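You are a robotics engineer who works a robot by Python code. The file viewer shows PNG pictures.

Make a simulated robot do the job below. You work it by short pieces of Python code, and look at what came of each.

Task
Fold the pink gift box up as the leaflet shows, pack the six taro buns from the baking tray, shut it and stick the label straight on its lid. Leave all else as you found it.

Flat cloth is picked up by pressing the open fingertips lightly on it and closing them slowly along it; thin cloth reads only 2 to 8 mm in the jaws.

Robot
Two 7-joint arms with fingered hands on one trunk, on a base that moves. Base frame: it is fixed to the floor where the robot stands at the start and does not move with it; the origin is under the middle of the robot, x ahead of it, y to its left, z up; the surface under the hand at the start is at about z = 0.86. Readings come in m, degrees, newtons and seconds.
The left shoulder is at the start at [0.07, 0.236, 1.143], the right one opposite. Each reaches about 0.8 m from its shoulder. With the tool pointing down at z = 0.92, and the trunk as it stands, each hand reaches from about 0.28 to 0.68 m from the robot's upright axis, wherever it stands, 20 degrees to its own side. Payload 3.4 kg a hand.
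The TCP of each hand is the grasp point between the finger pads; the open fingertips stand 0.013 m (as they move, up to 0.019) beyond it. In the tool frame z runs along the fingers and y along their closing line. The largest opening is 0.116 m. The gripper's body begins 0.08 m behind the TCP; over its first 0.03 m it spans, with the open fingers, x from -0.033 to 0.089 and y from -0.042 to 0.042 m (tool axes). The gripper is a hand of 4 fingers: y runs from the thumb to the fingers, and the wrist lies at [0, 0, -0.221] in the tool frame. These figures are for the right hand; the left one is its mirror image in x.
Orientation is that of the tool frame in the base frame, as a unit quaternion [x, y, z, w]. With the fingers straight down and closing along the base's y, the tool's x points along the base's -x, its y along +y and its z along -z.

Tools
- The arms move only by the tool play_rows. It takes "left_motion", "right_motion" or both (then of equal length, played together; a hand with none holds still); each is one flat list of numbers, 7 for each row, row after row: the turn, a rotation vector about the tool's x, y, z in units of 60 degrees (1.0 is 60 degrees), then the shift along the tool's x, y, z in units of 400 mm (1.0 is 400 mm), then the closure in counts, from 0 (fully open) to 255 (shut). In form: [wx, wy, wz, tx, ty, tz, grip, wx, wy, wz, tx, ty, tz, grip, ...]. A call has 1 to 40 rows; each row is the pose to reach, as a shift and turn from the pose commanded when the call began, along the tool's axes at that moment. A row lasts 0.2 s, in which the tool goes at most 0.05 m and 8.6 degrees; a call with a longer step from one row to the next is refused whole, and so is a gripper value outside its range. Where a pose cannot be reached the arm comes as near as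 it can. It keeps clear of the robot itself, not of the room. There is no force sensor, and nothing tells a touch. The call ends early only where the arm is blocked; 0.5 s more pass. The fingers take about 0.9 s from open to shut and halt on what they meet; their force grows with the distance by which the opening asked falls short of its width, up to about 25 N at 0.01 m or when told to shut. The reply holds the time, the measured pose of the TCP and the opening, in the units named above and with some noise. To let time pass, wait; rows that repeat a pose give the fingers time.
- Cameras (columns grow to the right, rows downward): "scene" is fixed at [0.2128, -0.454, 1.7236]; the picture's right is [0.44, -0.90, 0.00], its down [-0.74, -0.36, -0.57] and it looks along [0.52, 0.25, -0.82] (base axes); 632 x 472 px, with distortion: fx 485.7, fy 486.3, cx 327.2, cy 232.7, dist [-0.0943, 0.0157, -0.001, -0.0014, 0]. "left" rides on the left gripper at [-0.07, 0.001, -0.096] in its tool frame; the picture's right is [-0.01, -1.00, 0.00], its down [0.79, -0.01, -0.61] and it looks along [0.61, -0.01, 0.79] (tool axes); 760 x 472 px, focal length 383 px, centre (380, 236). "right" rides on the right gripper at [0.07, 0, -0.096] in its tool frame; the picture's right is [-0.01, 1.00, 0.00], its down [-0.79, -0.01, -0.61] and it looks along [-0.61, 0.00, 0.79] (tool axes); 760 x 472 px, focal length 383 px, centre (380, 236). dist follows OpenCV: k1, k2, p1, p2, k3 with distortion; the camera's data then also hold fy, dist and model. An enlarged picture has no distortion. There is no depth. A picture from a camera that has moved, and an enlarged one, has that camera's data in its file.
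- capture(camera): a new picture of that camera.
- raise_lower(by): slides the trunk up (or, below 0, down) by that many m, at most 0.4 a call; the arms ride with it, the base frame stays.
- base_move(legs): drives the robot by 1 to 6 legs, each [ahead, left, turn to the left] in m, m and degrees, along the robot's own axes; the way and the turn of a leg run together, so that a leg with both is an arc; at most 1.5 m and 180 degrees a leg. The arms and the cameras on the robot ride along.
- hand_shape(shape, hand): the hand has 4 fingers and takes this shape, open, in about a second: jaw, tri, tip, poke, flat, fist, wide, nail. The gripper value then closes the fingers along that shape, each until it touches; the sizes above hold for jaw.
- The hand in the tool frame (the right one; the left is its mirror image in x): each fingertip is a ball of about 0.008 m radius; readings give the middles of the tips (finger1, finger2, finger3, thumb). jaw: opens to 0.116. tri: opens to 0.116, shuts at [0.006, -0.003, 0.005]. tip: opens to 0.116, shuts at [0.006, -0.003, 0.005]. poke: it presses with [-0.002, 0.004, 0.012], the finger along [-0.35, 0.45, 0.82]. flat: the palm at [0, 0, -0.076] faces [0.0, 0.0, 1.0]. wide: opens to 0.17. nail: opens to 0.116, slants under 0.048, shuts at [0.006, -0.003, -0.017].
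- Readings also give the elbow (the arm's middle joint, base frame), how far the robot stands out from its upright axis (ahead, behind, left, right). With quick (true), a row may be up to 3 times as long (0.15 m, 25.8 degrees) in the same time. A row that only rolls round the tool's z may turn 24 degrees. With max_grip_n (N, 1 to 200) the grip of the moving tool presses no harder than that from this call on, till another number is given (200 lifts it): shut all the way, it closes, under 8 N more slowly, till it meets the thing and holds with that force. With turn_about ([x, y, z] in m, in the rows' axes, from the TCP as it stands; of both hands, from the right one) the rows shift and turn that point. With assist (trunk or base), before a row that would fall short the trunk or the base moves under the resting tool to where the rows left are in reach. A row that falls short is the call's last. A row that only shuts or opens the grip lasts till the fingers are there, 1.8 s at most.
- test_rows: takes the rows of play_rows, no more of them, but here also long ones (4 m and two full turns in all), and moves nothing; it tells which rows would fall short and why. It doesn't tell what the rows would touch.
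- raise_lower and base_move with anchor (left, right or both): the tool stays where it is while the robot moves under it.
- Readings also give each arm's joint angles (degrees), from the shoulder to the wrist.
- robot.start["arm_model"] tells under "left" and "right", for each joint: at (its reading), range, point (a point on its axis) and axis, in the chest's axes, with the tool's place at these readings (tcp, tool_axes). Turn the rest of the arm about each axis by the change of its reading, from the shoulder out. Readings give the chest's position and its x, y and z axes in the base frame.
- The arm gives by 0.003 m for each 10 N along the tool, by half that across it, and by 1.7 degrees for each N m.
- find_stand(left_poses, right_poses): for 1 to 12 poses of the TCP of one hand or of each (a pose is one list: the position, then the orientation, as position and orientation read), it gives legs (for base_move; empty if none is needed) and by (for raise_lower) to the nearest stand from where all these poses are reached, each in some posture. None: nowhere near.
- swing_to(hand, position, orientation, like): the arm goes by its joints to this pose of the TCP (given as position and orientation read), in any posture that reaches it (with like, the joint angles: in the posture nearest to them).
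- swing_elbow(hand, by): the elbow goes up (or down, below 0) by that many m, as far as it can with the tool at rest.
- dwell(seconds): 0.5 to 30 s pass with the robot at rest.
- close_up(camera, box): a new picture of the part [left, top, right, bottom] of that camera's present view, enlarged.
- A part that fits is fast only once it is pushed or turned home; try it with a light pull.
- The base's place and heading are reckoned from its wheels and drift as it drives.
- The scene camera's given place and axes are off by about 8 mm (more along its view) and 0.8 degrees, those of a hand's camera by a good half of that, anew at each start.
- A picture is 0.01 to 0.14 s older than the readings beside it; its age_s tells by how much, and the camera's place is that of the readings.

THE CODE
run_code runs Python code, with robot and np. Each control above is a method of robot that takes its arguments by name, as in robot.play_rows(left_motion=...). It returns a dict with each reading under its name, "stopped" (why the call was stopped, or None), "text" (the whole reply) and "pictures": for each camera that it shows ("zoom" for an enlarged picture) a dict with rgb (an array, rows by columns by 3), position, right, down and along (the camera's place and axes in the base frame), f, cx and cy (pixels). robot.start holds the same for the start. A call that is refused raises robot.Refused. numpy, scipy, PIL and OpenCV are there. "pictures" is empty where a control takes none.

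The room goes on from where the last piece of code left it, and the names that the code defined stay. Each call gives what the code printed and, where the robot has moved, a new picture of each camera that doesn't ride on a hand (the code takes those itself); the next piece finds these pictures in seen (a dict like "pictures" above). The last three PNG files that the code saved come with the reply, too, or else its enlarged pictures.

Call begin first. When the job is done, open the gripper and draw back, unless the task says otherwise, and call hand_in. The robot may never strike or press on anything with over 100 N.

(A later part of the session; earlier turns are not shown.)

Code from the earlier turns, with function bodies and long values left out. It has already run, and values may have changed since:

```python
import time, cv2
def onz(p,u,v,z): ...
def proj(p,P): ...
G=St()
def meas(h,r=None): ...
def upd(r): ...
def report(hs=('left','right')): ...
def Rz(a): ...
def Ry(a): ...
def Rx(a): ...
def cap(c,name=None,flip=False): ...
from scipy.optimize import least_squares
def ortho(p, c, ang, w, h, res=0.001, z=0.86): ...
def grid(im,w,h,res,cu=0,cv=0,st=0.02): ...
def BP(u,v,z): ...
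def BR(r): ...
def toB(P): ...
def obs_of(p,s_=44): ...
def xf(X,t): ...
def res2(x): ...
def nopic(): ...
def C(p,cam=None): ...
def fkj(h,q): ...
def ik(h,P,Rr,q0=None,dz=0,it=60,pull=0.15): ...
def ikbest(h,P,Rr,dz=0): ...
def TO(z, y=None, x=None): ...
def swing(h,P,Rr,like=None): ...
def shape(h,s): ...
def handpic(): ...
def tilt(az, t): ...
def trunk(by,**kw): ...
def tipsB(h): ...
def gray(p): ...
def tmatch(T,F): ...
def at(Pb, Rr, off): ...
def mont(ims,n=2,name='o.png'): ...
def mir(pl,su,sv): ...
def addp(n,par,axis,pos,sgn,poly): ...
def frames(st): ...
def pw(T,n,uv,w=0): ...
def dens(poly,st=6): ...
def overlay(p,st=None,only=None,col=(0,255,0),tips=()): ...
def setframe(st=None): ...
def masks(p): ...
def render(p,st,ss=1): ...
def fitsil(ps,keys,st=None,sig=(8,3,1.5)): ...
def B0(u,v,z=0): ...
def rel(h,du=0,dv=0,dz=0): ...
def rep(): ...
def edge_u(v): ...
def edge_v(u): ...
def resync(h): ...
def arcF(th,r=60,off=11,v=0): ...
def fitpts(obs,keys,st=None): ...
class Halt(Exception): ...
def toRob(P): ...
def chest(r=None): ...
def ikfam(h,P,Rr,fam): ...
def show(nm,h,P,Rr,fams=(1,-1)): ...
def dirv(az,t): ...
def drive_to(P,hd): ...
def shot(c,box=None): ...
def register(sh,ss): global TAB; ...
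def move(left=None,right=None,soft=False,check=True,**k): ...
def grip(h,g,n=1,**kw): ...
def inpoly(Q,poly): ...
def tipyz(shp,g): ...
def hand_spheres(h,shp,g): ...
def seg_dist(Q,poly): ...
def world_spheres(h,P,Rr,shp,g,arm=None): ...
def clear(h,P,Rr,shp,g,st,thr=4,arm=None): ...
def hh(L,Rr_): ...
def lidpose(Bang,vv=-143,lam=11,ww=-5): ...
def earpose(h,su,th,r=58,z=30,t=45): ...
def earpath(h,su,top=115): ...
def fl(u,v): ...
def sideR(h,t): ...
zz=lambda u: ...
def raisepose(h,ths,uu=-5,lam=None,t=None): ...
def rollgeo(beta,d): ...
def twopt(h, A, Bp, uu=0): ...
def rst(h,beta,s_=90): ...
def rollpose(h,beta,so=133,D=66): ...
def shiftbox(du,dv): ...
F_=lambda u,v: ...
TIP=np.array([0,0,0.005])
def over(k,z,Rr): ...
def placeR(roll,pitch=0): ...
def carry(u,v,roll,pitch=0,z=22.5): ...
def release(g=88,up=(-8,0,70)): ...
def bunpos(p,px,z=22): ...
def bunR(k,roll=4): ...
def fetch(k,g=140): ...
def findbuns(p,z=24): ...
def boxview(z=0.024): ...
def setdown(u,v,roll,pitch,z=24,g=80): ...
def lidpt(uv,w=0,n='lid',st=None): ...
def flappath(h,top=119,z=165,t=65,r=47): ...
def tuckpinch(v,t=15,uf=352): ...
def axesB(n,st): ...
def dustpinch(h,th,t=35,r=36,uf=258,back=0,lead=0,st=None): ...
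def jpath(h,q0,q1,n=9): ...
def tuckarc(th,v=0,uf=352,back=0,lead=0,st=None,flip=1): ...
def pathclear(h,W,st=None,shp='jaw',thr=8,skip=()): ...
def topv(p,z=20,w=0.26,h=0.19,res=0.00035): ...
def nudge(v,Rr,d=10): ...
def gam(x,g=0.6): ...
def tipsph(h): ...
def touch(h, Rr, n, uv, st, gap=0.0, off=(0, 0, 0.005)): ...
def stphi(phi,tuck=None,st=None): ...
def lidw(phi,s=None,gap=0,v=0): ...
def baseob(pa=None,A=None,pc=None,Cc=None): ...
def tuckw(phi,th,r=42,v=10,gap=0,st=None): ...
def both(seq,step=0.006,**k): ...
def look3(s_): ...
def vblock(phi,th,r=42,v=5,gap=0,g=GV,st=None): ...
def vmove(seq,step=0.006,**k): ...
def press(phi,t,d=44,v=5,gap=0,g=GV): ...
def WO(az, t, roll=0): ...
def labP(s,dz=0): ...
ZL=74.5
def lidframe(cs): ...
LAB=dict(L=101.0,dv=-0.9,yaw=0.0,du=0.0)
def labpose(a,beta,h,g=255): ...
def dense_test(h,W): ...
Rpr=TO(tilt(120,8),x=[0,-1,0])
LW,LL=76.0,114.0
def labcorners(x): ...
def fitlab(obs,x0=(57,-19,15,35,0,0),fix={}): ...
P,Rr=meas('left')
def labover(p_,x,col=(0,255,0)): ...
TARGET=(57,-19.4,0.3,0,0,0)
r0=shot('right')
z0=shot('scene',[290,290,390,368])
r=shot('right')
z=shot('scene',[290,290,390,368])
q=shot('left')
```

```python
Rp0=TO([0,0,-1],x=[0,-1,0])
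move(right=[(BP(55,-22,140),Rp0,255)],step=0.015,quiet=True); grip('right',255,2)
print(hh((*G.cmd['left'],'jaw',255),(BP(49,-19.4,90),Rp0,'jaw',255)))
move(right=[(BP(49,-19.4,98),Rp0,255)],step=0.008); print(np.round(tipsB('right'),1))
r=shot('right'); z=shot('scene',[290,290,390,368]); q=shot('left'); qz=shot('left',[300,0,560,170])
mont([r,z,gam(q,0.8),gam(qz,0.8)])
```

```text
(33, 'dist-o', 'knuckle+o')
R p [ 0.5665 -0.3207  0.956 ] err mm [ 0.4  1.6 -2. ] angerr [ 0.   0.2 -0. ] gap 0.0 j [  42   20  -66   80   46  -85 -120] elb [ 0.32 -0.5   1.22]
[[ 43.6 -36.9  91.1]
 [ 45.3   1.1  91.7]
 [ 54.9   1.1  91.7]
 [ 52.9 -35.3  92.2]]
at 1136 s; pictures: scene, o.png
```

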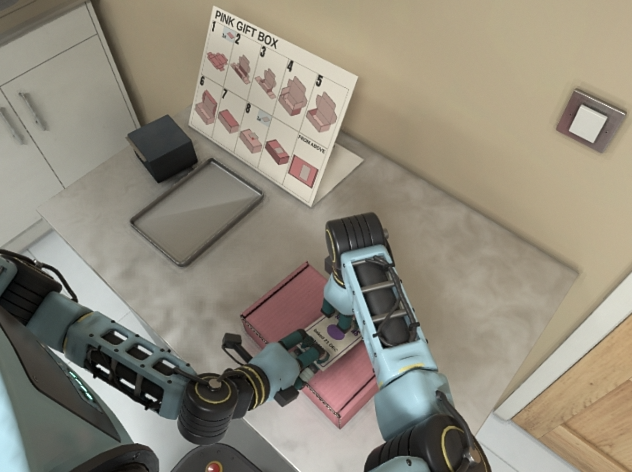

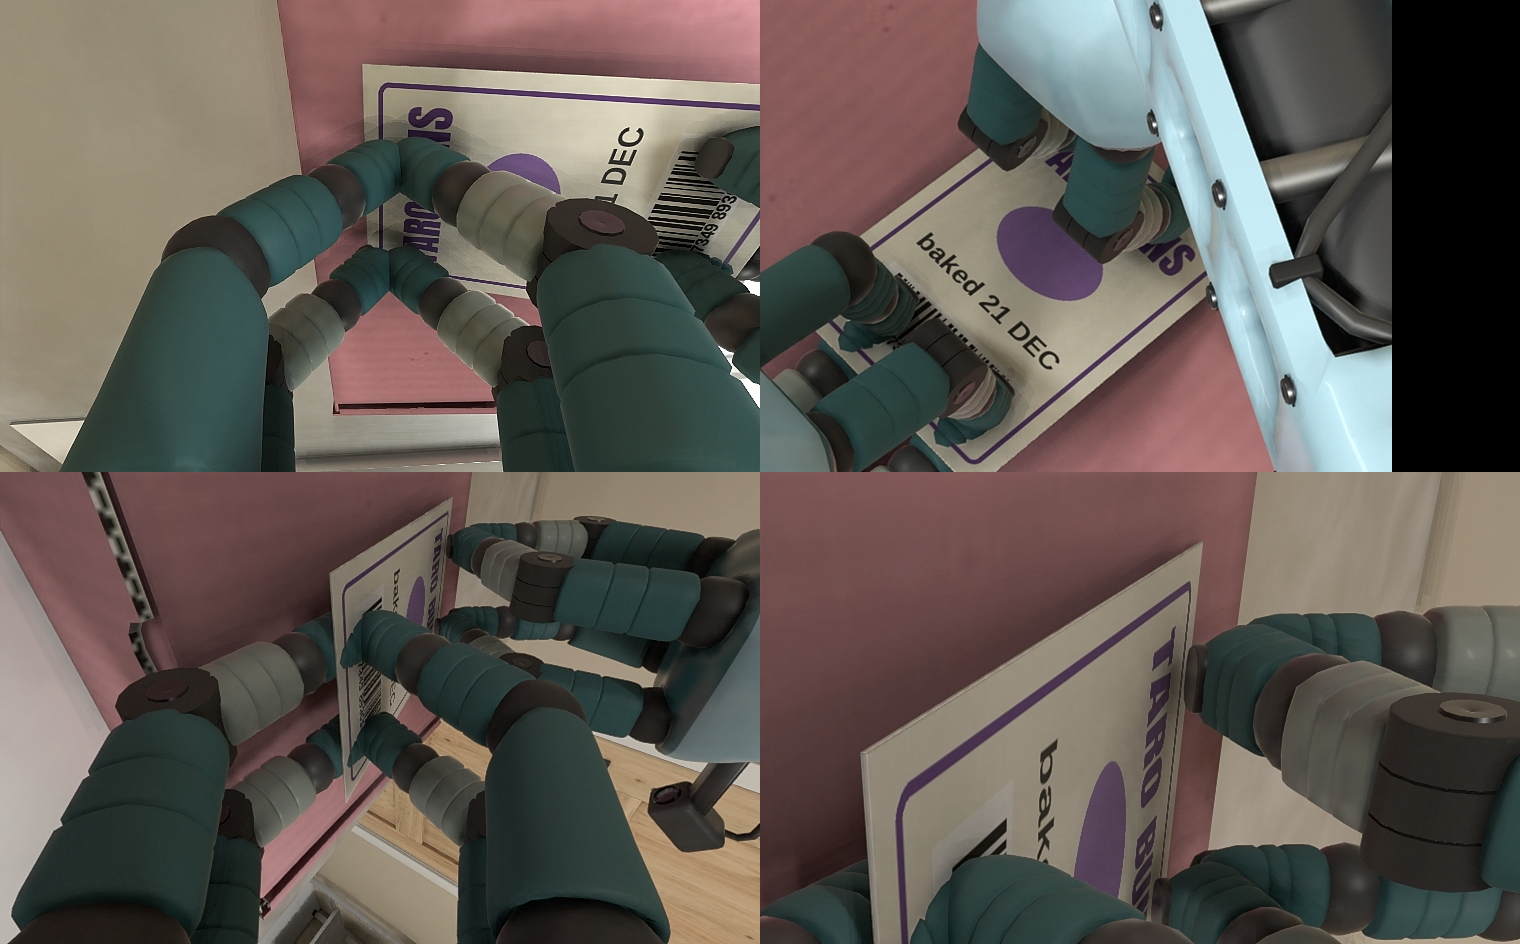

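```python
move(right=[(BP(49,-19.4,91.5),Rp0,255)],step=0.002); print(np.round(tipsB('right'),1))
qz0=shot('left',[250,0,560,220])
grip('left',246,2); grip('left',236,2); report()
r=shot('right'); z=shot('scene',[290,290,390,368]); qz=shot('left',[250,0,560,220])
mont([labover(r,TARGET),labover(z,TARGET),gam(qz0,0.8),gam(qz,0.8)])
```

```text
R p [ 0.5662 -0.3199  0.9529] err mm [0.1 2.4 1.4] angerr [-0.2  0.   0.1] gap 0.0 j [  42   20  -66   79   46  -85 -120] elb [ 0.32 -0.5   1.22]
[[ 43.1 -36.3  88.1]
 [ 44.8   1.7  88.5]
 [ 54.4   1.7  88.6]
 [ 52.4 -34.7  89.2]]
L p [ 0.4818 -0.2976  0.9603] err mm [ 2.  -0.1 -0.4] angerr [0.1 0.  0.1] gap 0.0082 j [ 12   7 -81  90 -42 -72 -96] elb [0.31 0.06 1.14]
R p [ 0.5663 -0.3199  0.9526] err mm [0.2 2.4 1.1] angerr [-0.2  0.   0.1] gap 0.0 j [  42   20  -66   79   46  -85 -120] elb [ 0.32 -0.5   1.22]
at 1141 s; pictures: scene, o.png
```

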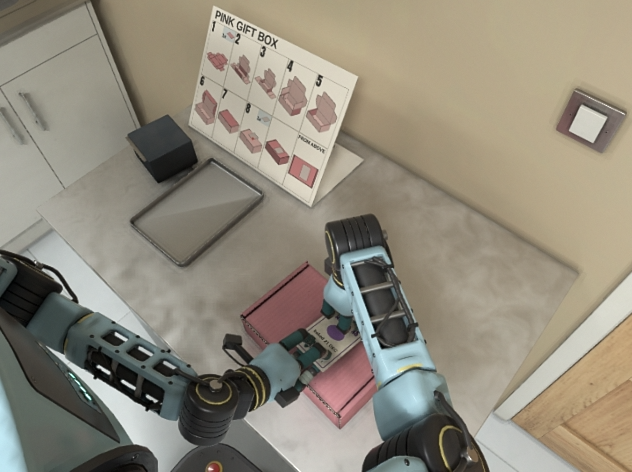

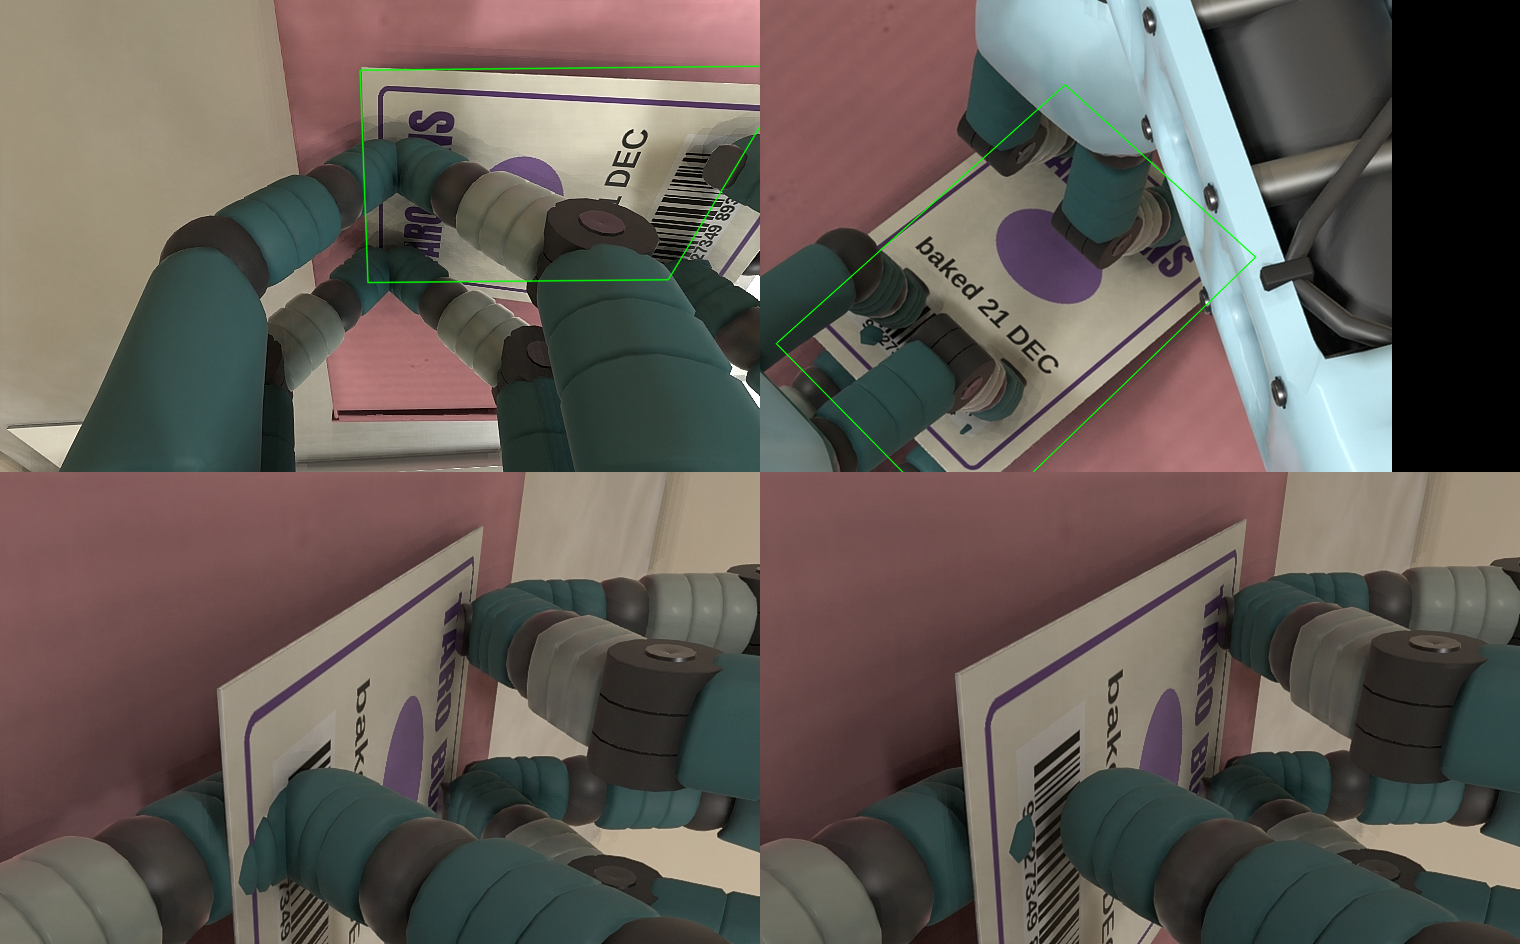

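```python
Rr=G.cmd['left'][1]
move(left=[(rel('left',-8,0,-0.5),Rr,236)],step=0.002,quiet=True)
qz0=shot('left',[250,0,560,220])
move(left=[(rel('left',-20,0,0),Rr,236)],step=0.002,quiet=True); report()
r=shot('right'); z=shot('scene',[280,290,390,380]); qz=shot('left',[200,0,560,250])
mont([labover(r,TARGET),labover(z,TARGET),gam(qz0,0.8),gam(qz,0.8)])
```

```text
L p [ 0.4547 -0.2871  0.9602] err mm [1.3 1.1 0. ] angerr [0.1 0.  0.1] gap 0.0081 j [  9   9 -83  93 -45 -74 -95] elb [0.29 0.07 1.14]
R p [ 0.5668 -0.3202  0.9504] err mm [ 0.7  2.1 -1.1] angerr [-0.1  0.1  0.1] gap 0.0 j [  42   20  -66   79   46  -84 -120] elb [ 0.33 -0.49  1.22]
at 1145 s; pictures: scene, o.png
```

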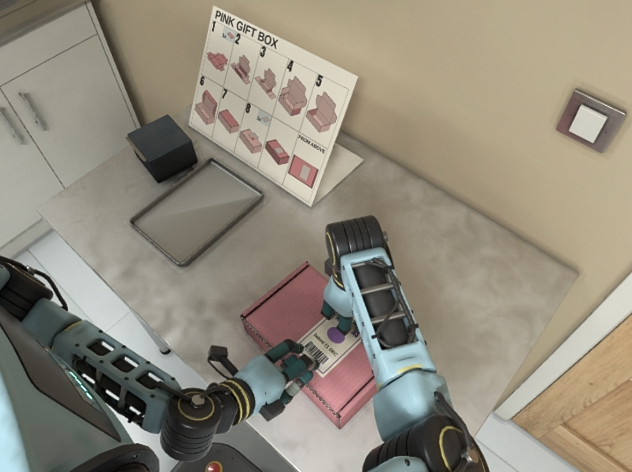

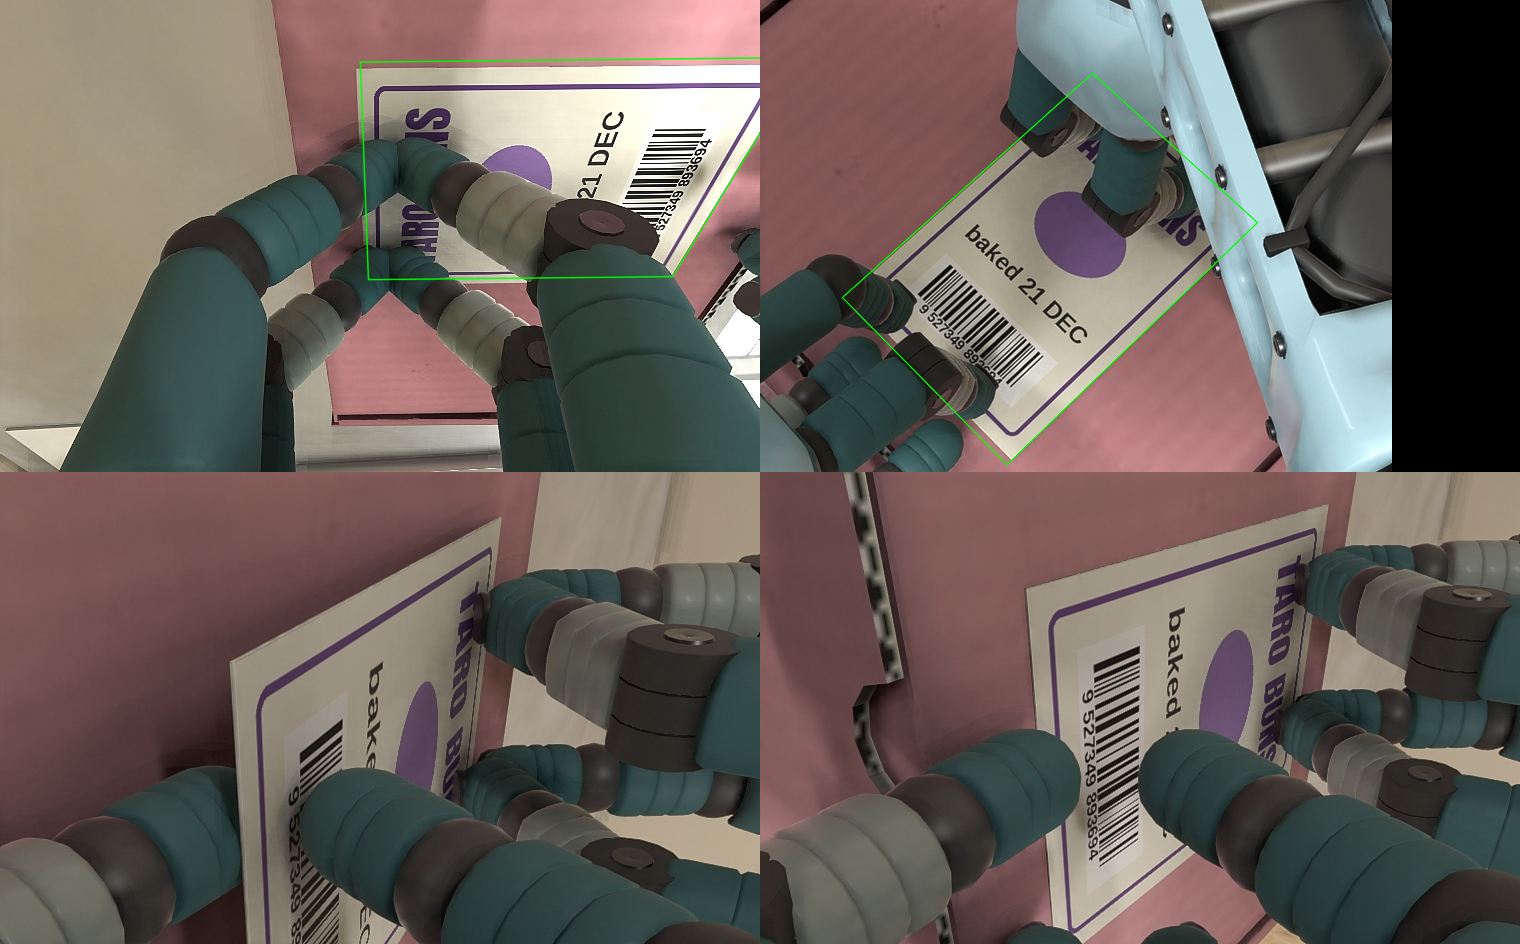

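```python
move(left=[(rel('left',-10,15,35),Rr,236),(BP(-90,130,150),TO(tilt(-30,45),x=[-0.5,-0.87,0]),150)],step=0.015,quiet=True)
def presslab(u,v,zz,hold=2):
    move(right=[(BP(u,v,zz),Rp0,255)]+[(BP(u,v,zz),Rp0,255,1)]*hold,step=0.002,quiet=True); P,_=meas('right'); print(u,v,zz,'measured z',round(toB(P)[2],1))
presslab(49,-19.4,87.5,4)
move(right=[(BP(49,-19.4,98),Rp0,255),(BP(0,-19.4,98),Rp0,255)],step=0.01,quiet=True)
r0=shot('right')
presslab(0,-19.4,90); presslab(0,-19.4,87.5,4)
r=shot('right'); z=shot('scene',[240,270,420,430])
mont([labover(r0,TARGET),labover(r,TARGET),labover(z,TARGET)])
```

```text
49 -19.4 87.5 measured z 90.3
0 -19.4 90 measured z 88.2
0 -19.4 87.5 measured z 87.6
at 1156 s; pictures: scene, o.png
```

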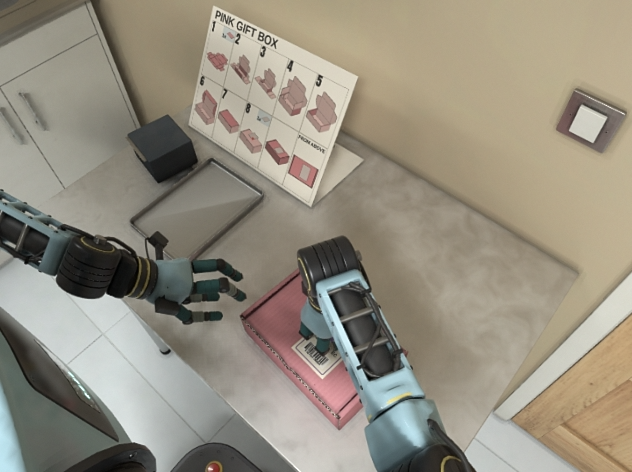

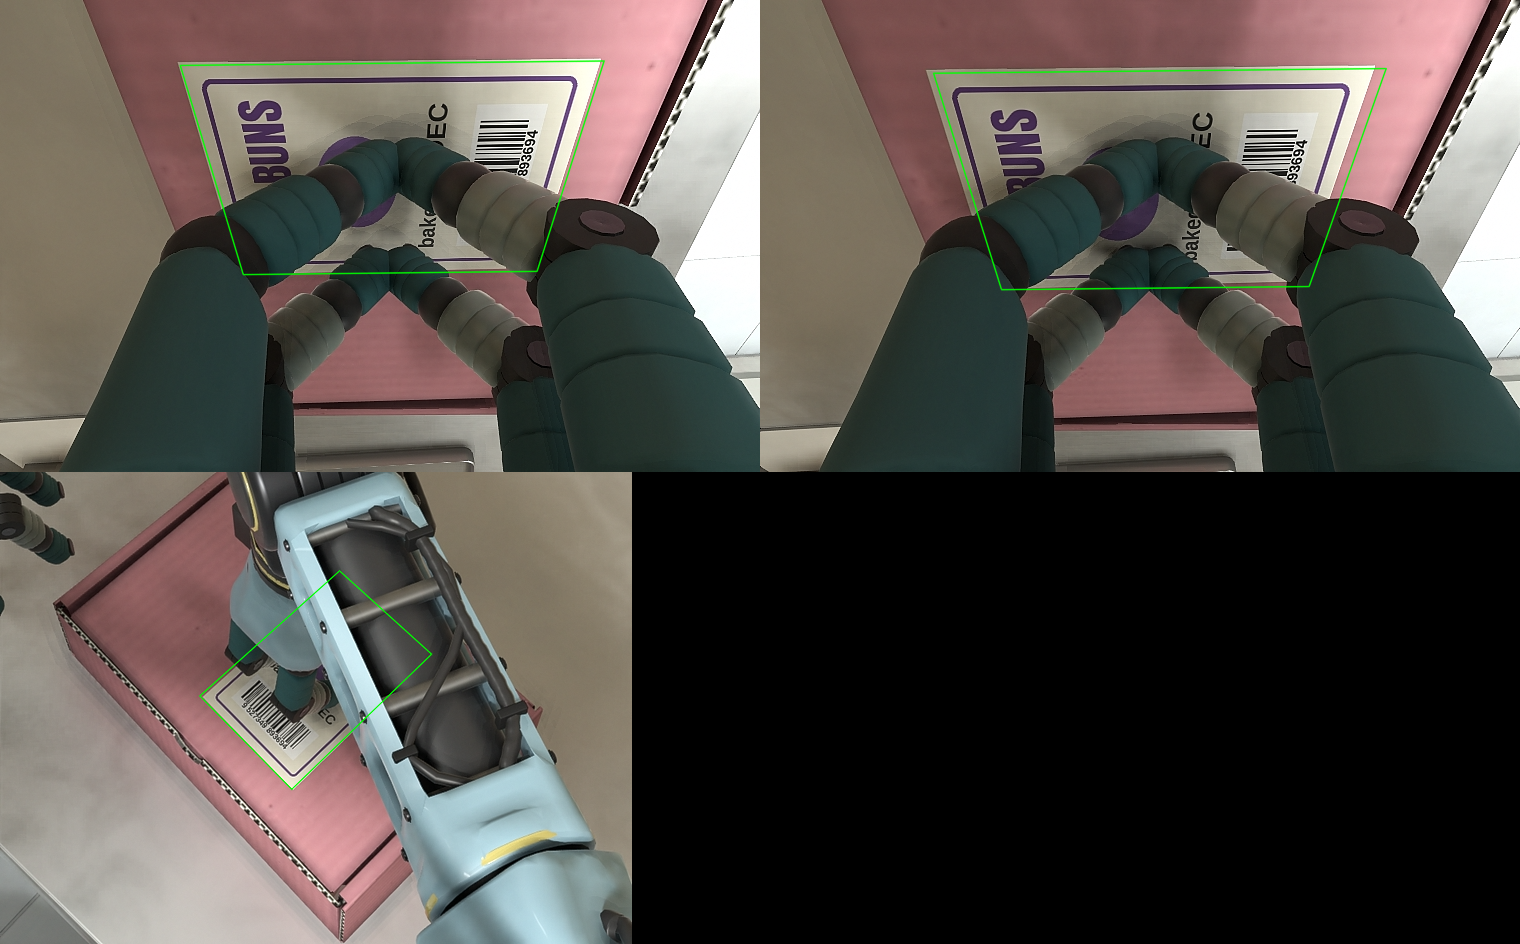

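```python
presslab(0,-19.4,86,4)
for u,z0,z1 in[(-46,89,85),(-23,89,85.5),(25,91,87.5)]:
    move(right=[(rel('right',0,0,11),Rp0,255),(BP(u,-19.4,97),Rp0,255)],step=0.01,quiet=True)
    presslab(u,-19.4,z0,1); presslab(u,-19.4,z1,4)
move(right=[(rel('right',0,0,15),Rp0,255),(BP(10,-70,170),Rp0,60)],step=0.015,quiet=True)
r=shot('right')
move(right=[(BP(0,-260,220),Rp0,60)],quiet=True)
z=shot('scene',[225,250,425,445])
mont([labover(r,TARGET),labover(z,TARGET)])
```

```text
0 -19.4 86 measured z 87.5
-46 -19.4 89 measured z 88.4
-46 -19.4 85 measured z 86.0
-23 -19.4 89 measured z 88.1
-23 -19.4 85.5 measured z 87.8
25 -19.4 91 measured z 89.0
25 -19.4 87.5 measured z 88.7
at 1174 s; pictures: scene, o.png
```

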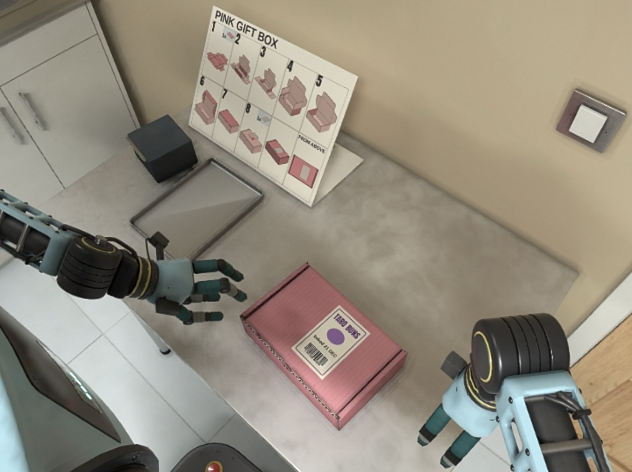

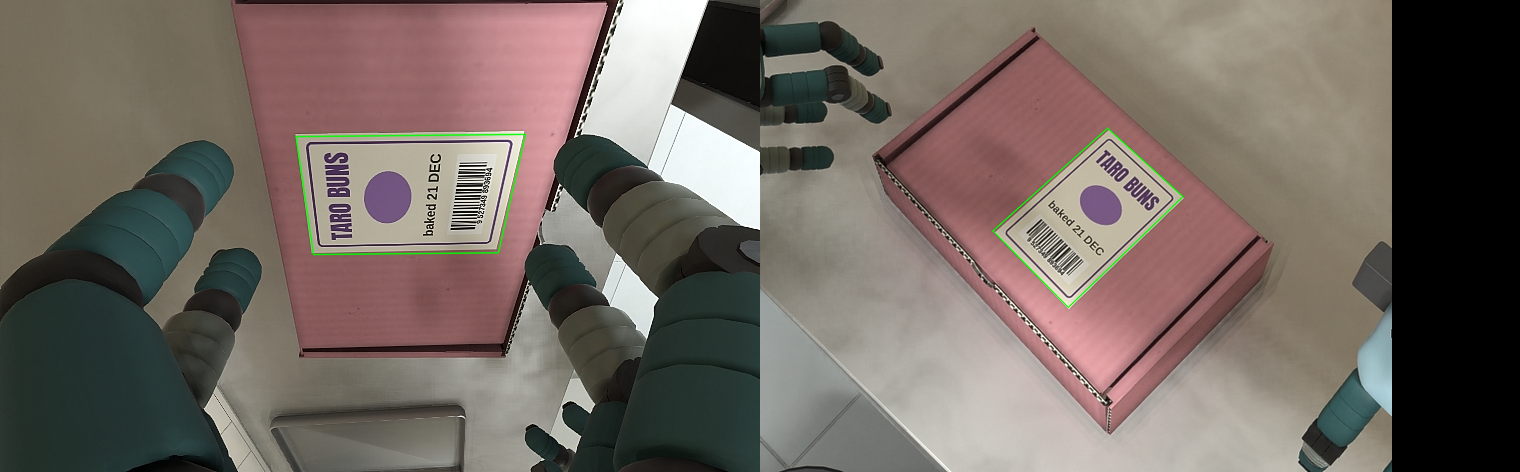

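```python
move(right=[(BP(40,-60,130),Rp0,255)],quiet=True); grip('right',255,1)
for u,v,z0,z1 in[(48,-30,92,89),(48,-9,92,89),(-48,-9,88.5,85.5),(-48,-30,88.5,85.5)]:
    move(right=[(BP(u,v,98),Rp0,255)],step=0.012,quiet=True); presslab(u,v,z0,1); presslab(u,v,z1,3); move(right=[(BP(u,v,98),Rp0,255)],step=0.01,quiet=True)
move(right=[(BP(5,-19.4,98),Rp0,255)],step=0.012,quiet=True); presslab(5,-19.4,88,2)
r0=shot('right')
move(right=[(BP(11,-19.4,88.2),Rp0,255)],step=0.002); r1=shot('right')
move(right=[(rel('right',0,0,15),Rp0,255),(BP(10,-70,170),Rp0,60),(BP(0,-260,220),Rp0,60)],step=0.02,quiet=True)
z=shot('scene',[225,250,425,445])
mont([labover(r0,TARGET),labover(r1,TARGET),labover(z,TARGET)])
```

```text
48 -30 92 measured z 89.6
48 -30 89 measured z 88.8
48 -9 92 measured z 90.0
48 -9 89 measured z 87.5
-48 -9 88.5 measured z 85.8
-48 -9 85.5 measured z 85.8
-48 -30 88.5 measured z 86.0
-48 -30 85.5 measured z 86.8
5 -19.4 88 measured z 87.5
R p [ 0.5299 -0.306   0.9469] err mm [-0.4  3.6 -1.3] angerr [-0.2  0.1  0. ] gap 0.0002 j [  38   23  -67   88   44  -86 -115] elb [ 0.3  -0.51  1.21]
at 1203 s; pictures: scene, o.png
```

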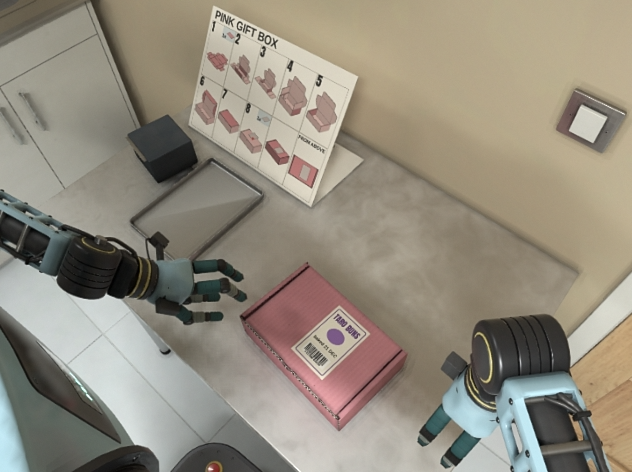

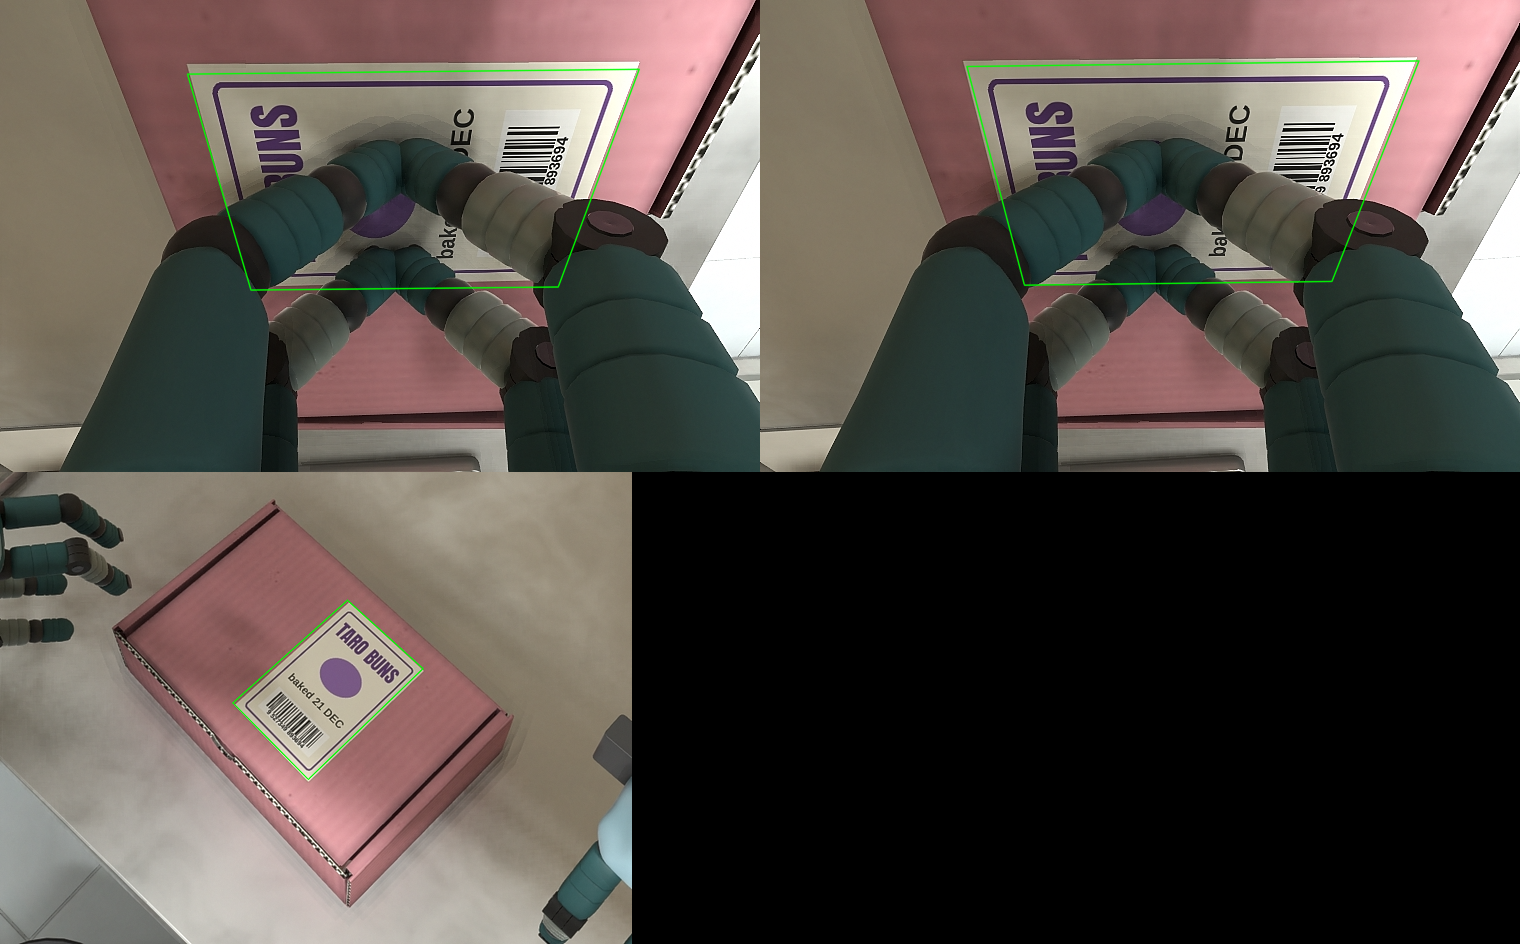

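```python
move(left=[(BP(-110,260,190),TO(tilt(-40,35),x=[-0.64,-0.77,0]),0)],right=[(BP(-60,-320,240),Rp0,0)])
upd(robot.dwell(seconds=20))
z=shot('scene',[225,250,425,445])
o=np.asarray(ortho(z,G.c,G.a,0.30,0.21,0.0004,G.zt+0.073)).astype(np.uint8)
f_=cv2.GaussianBlur(o.astype(np.float32),(0,0),1); m=(f_[...,1]/f_[...,0]>0.82)&(f_[...,0]>90); H_,W_=m.shape
roi=np.zeros_like(m); roi[int(H_/2-68/0.4):int(H_/2+68/0.4),int(W_/2-60/0.4):int(W_/2+90/0.4)]=1
cs=cv2.findContours((m&roi).astype(np.uint8),cv2.RETR_EXTERNAL,cv2.CHAIN_APPROX_NONE)[0]; (cx,cy),(w1,h1),an=cv2.minAreaRect(max(cs,key=cv2.contourArea))
print('label centre u,v',(H_/2-cy)*0.4,(W_/2-cx)*0.4,'size',w1*0.4,h1*0.4,'angle',an)
now=cap('scene')
mont([grid(o,0.30,0.21,0.0004),shot('scene',[225,295,365,440]),robot.start['pictures']['scene'],now])
```

```text
L p [ 0.5093 -0.0064  1.0474] err mm [-0.2 -0.6 -2.6] angerr [-0.1 -0.2  0.1] gap 0.1149 j [  40   89  -84  136   45  -27 -165] elb [0.32 0.33 1.39]
R p [ 0.3637 -0.5674  1.0971] err mm [ 0.7  1.8 -2.9] angerr [-0.2 -0.1  0. ] gap 0.1154 j [  25  101  -49  132   81  -66 -134] elb [ 0.1  -0.66  1.45]
code224:6: RuntimeWarning: invalid value encountered in divide
  f_=cv2.GaussianBlur(o.astype(np.float32),(0,0),1); m=(f_[...,1]/f_[...,0]>0.82)&(f_[...,0]>90); H_,W_=m.shape
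label centre u,v -0.19998779296875002 -20.799975585937503 size 75.59998779296875 115.19997558593751 angle 0.0
at 1225 s; pictures: scene, o.png
```

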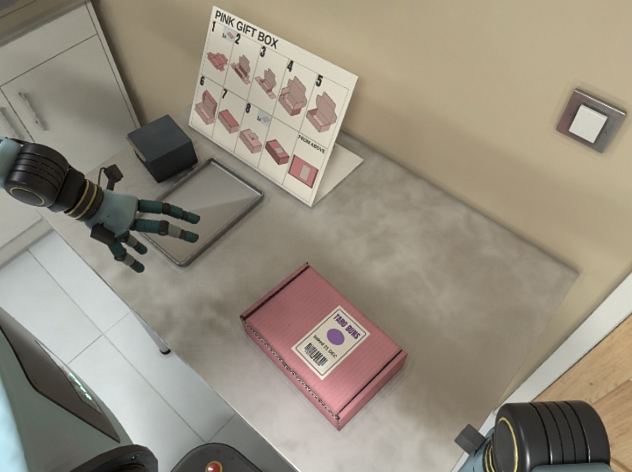

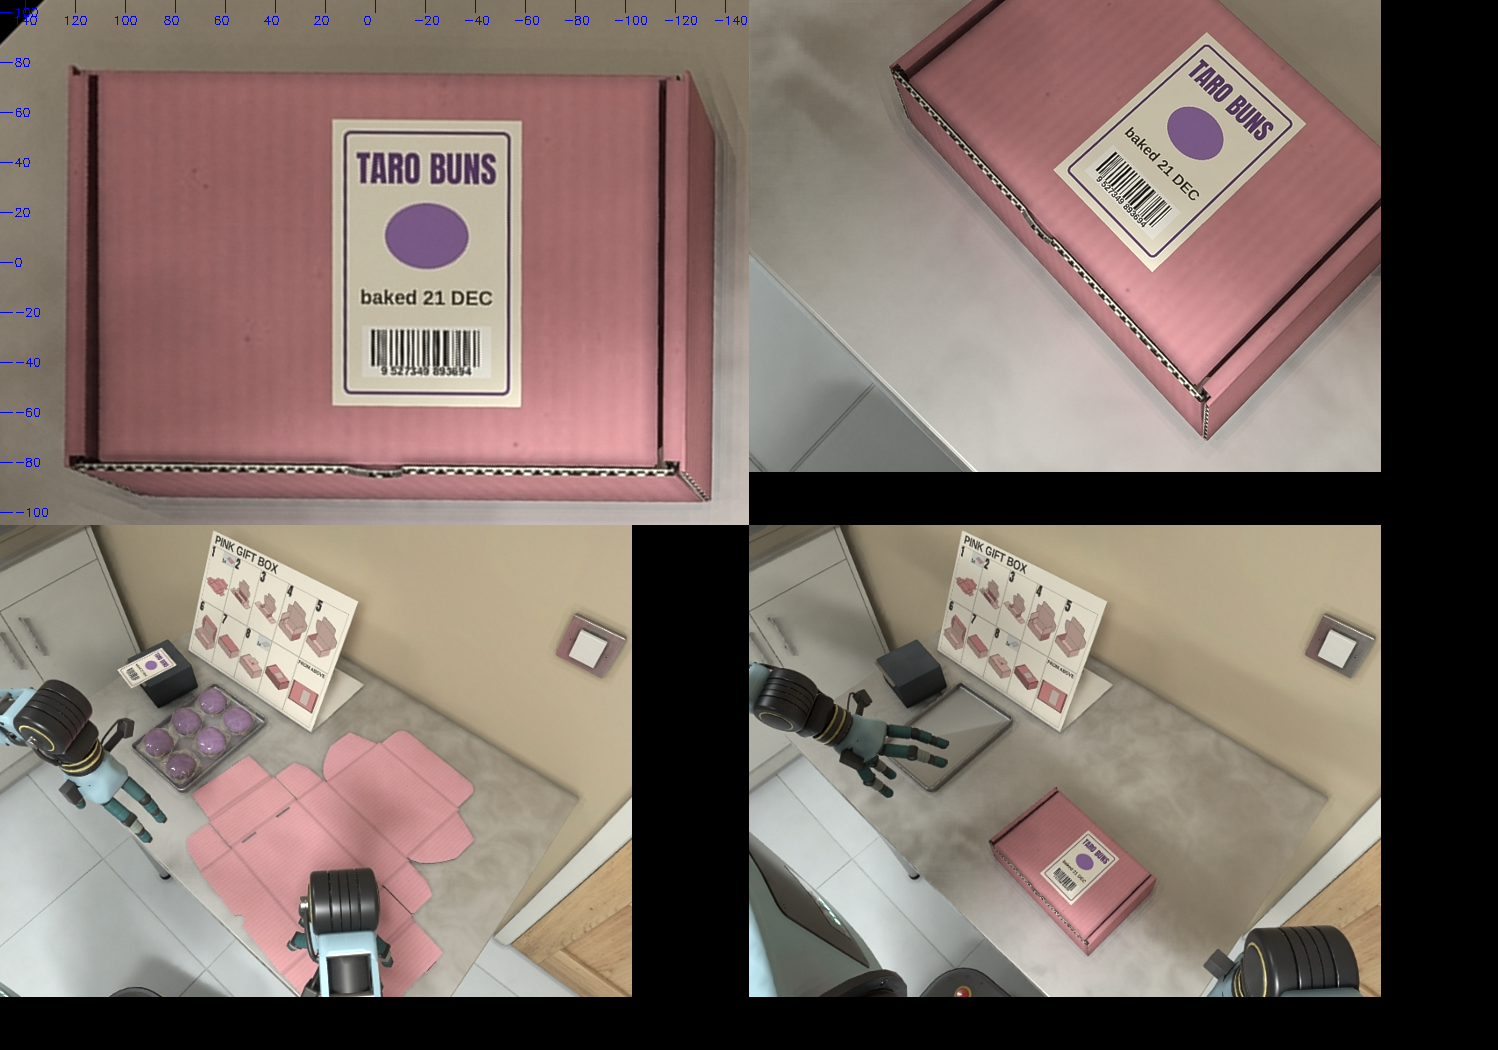

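Request:
hand_in()

```text
Handed in.
```

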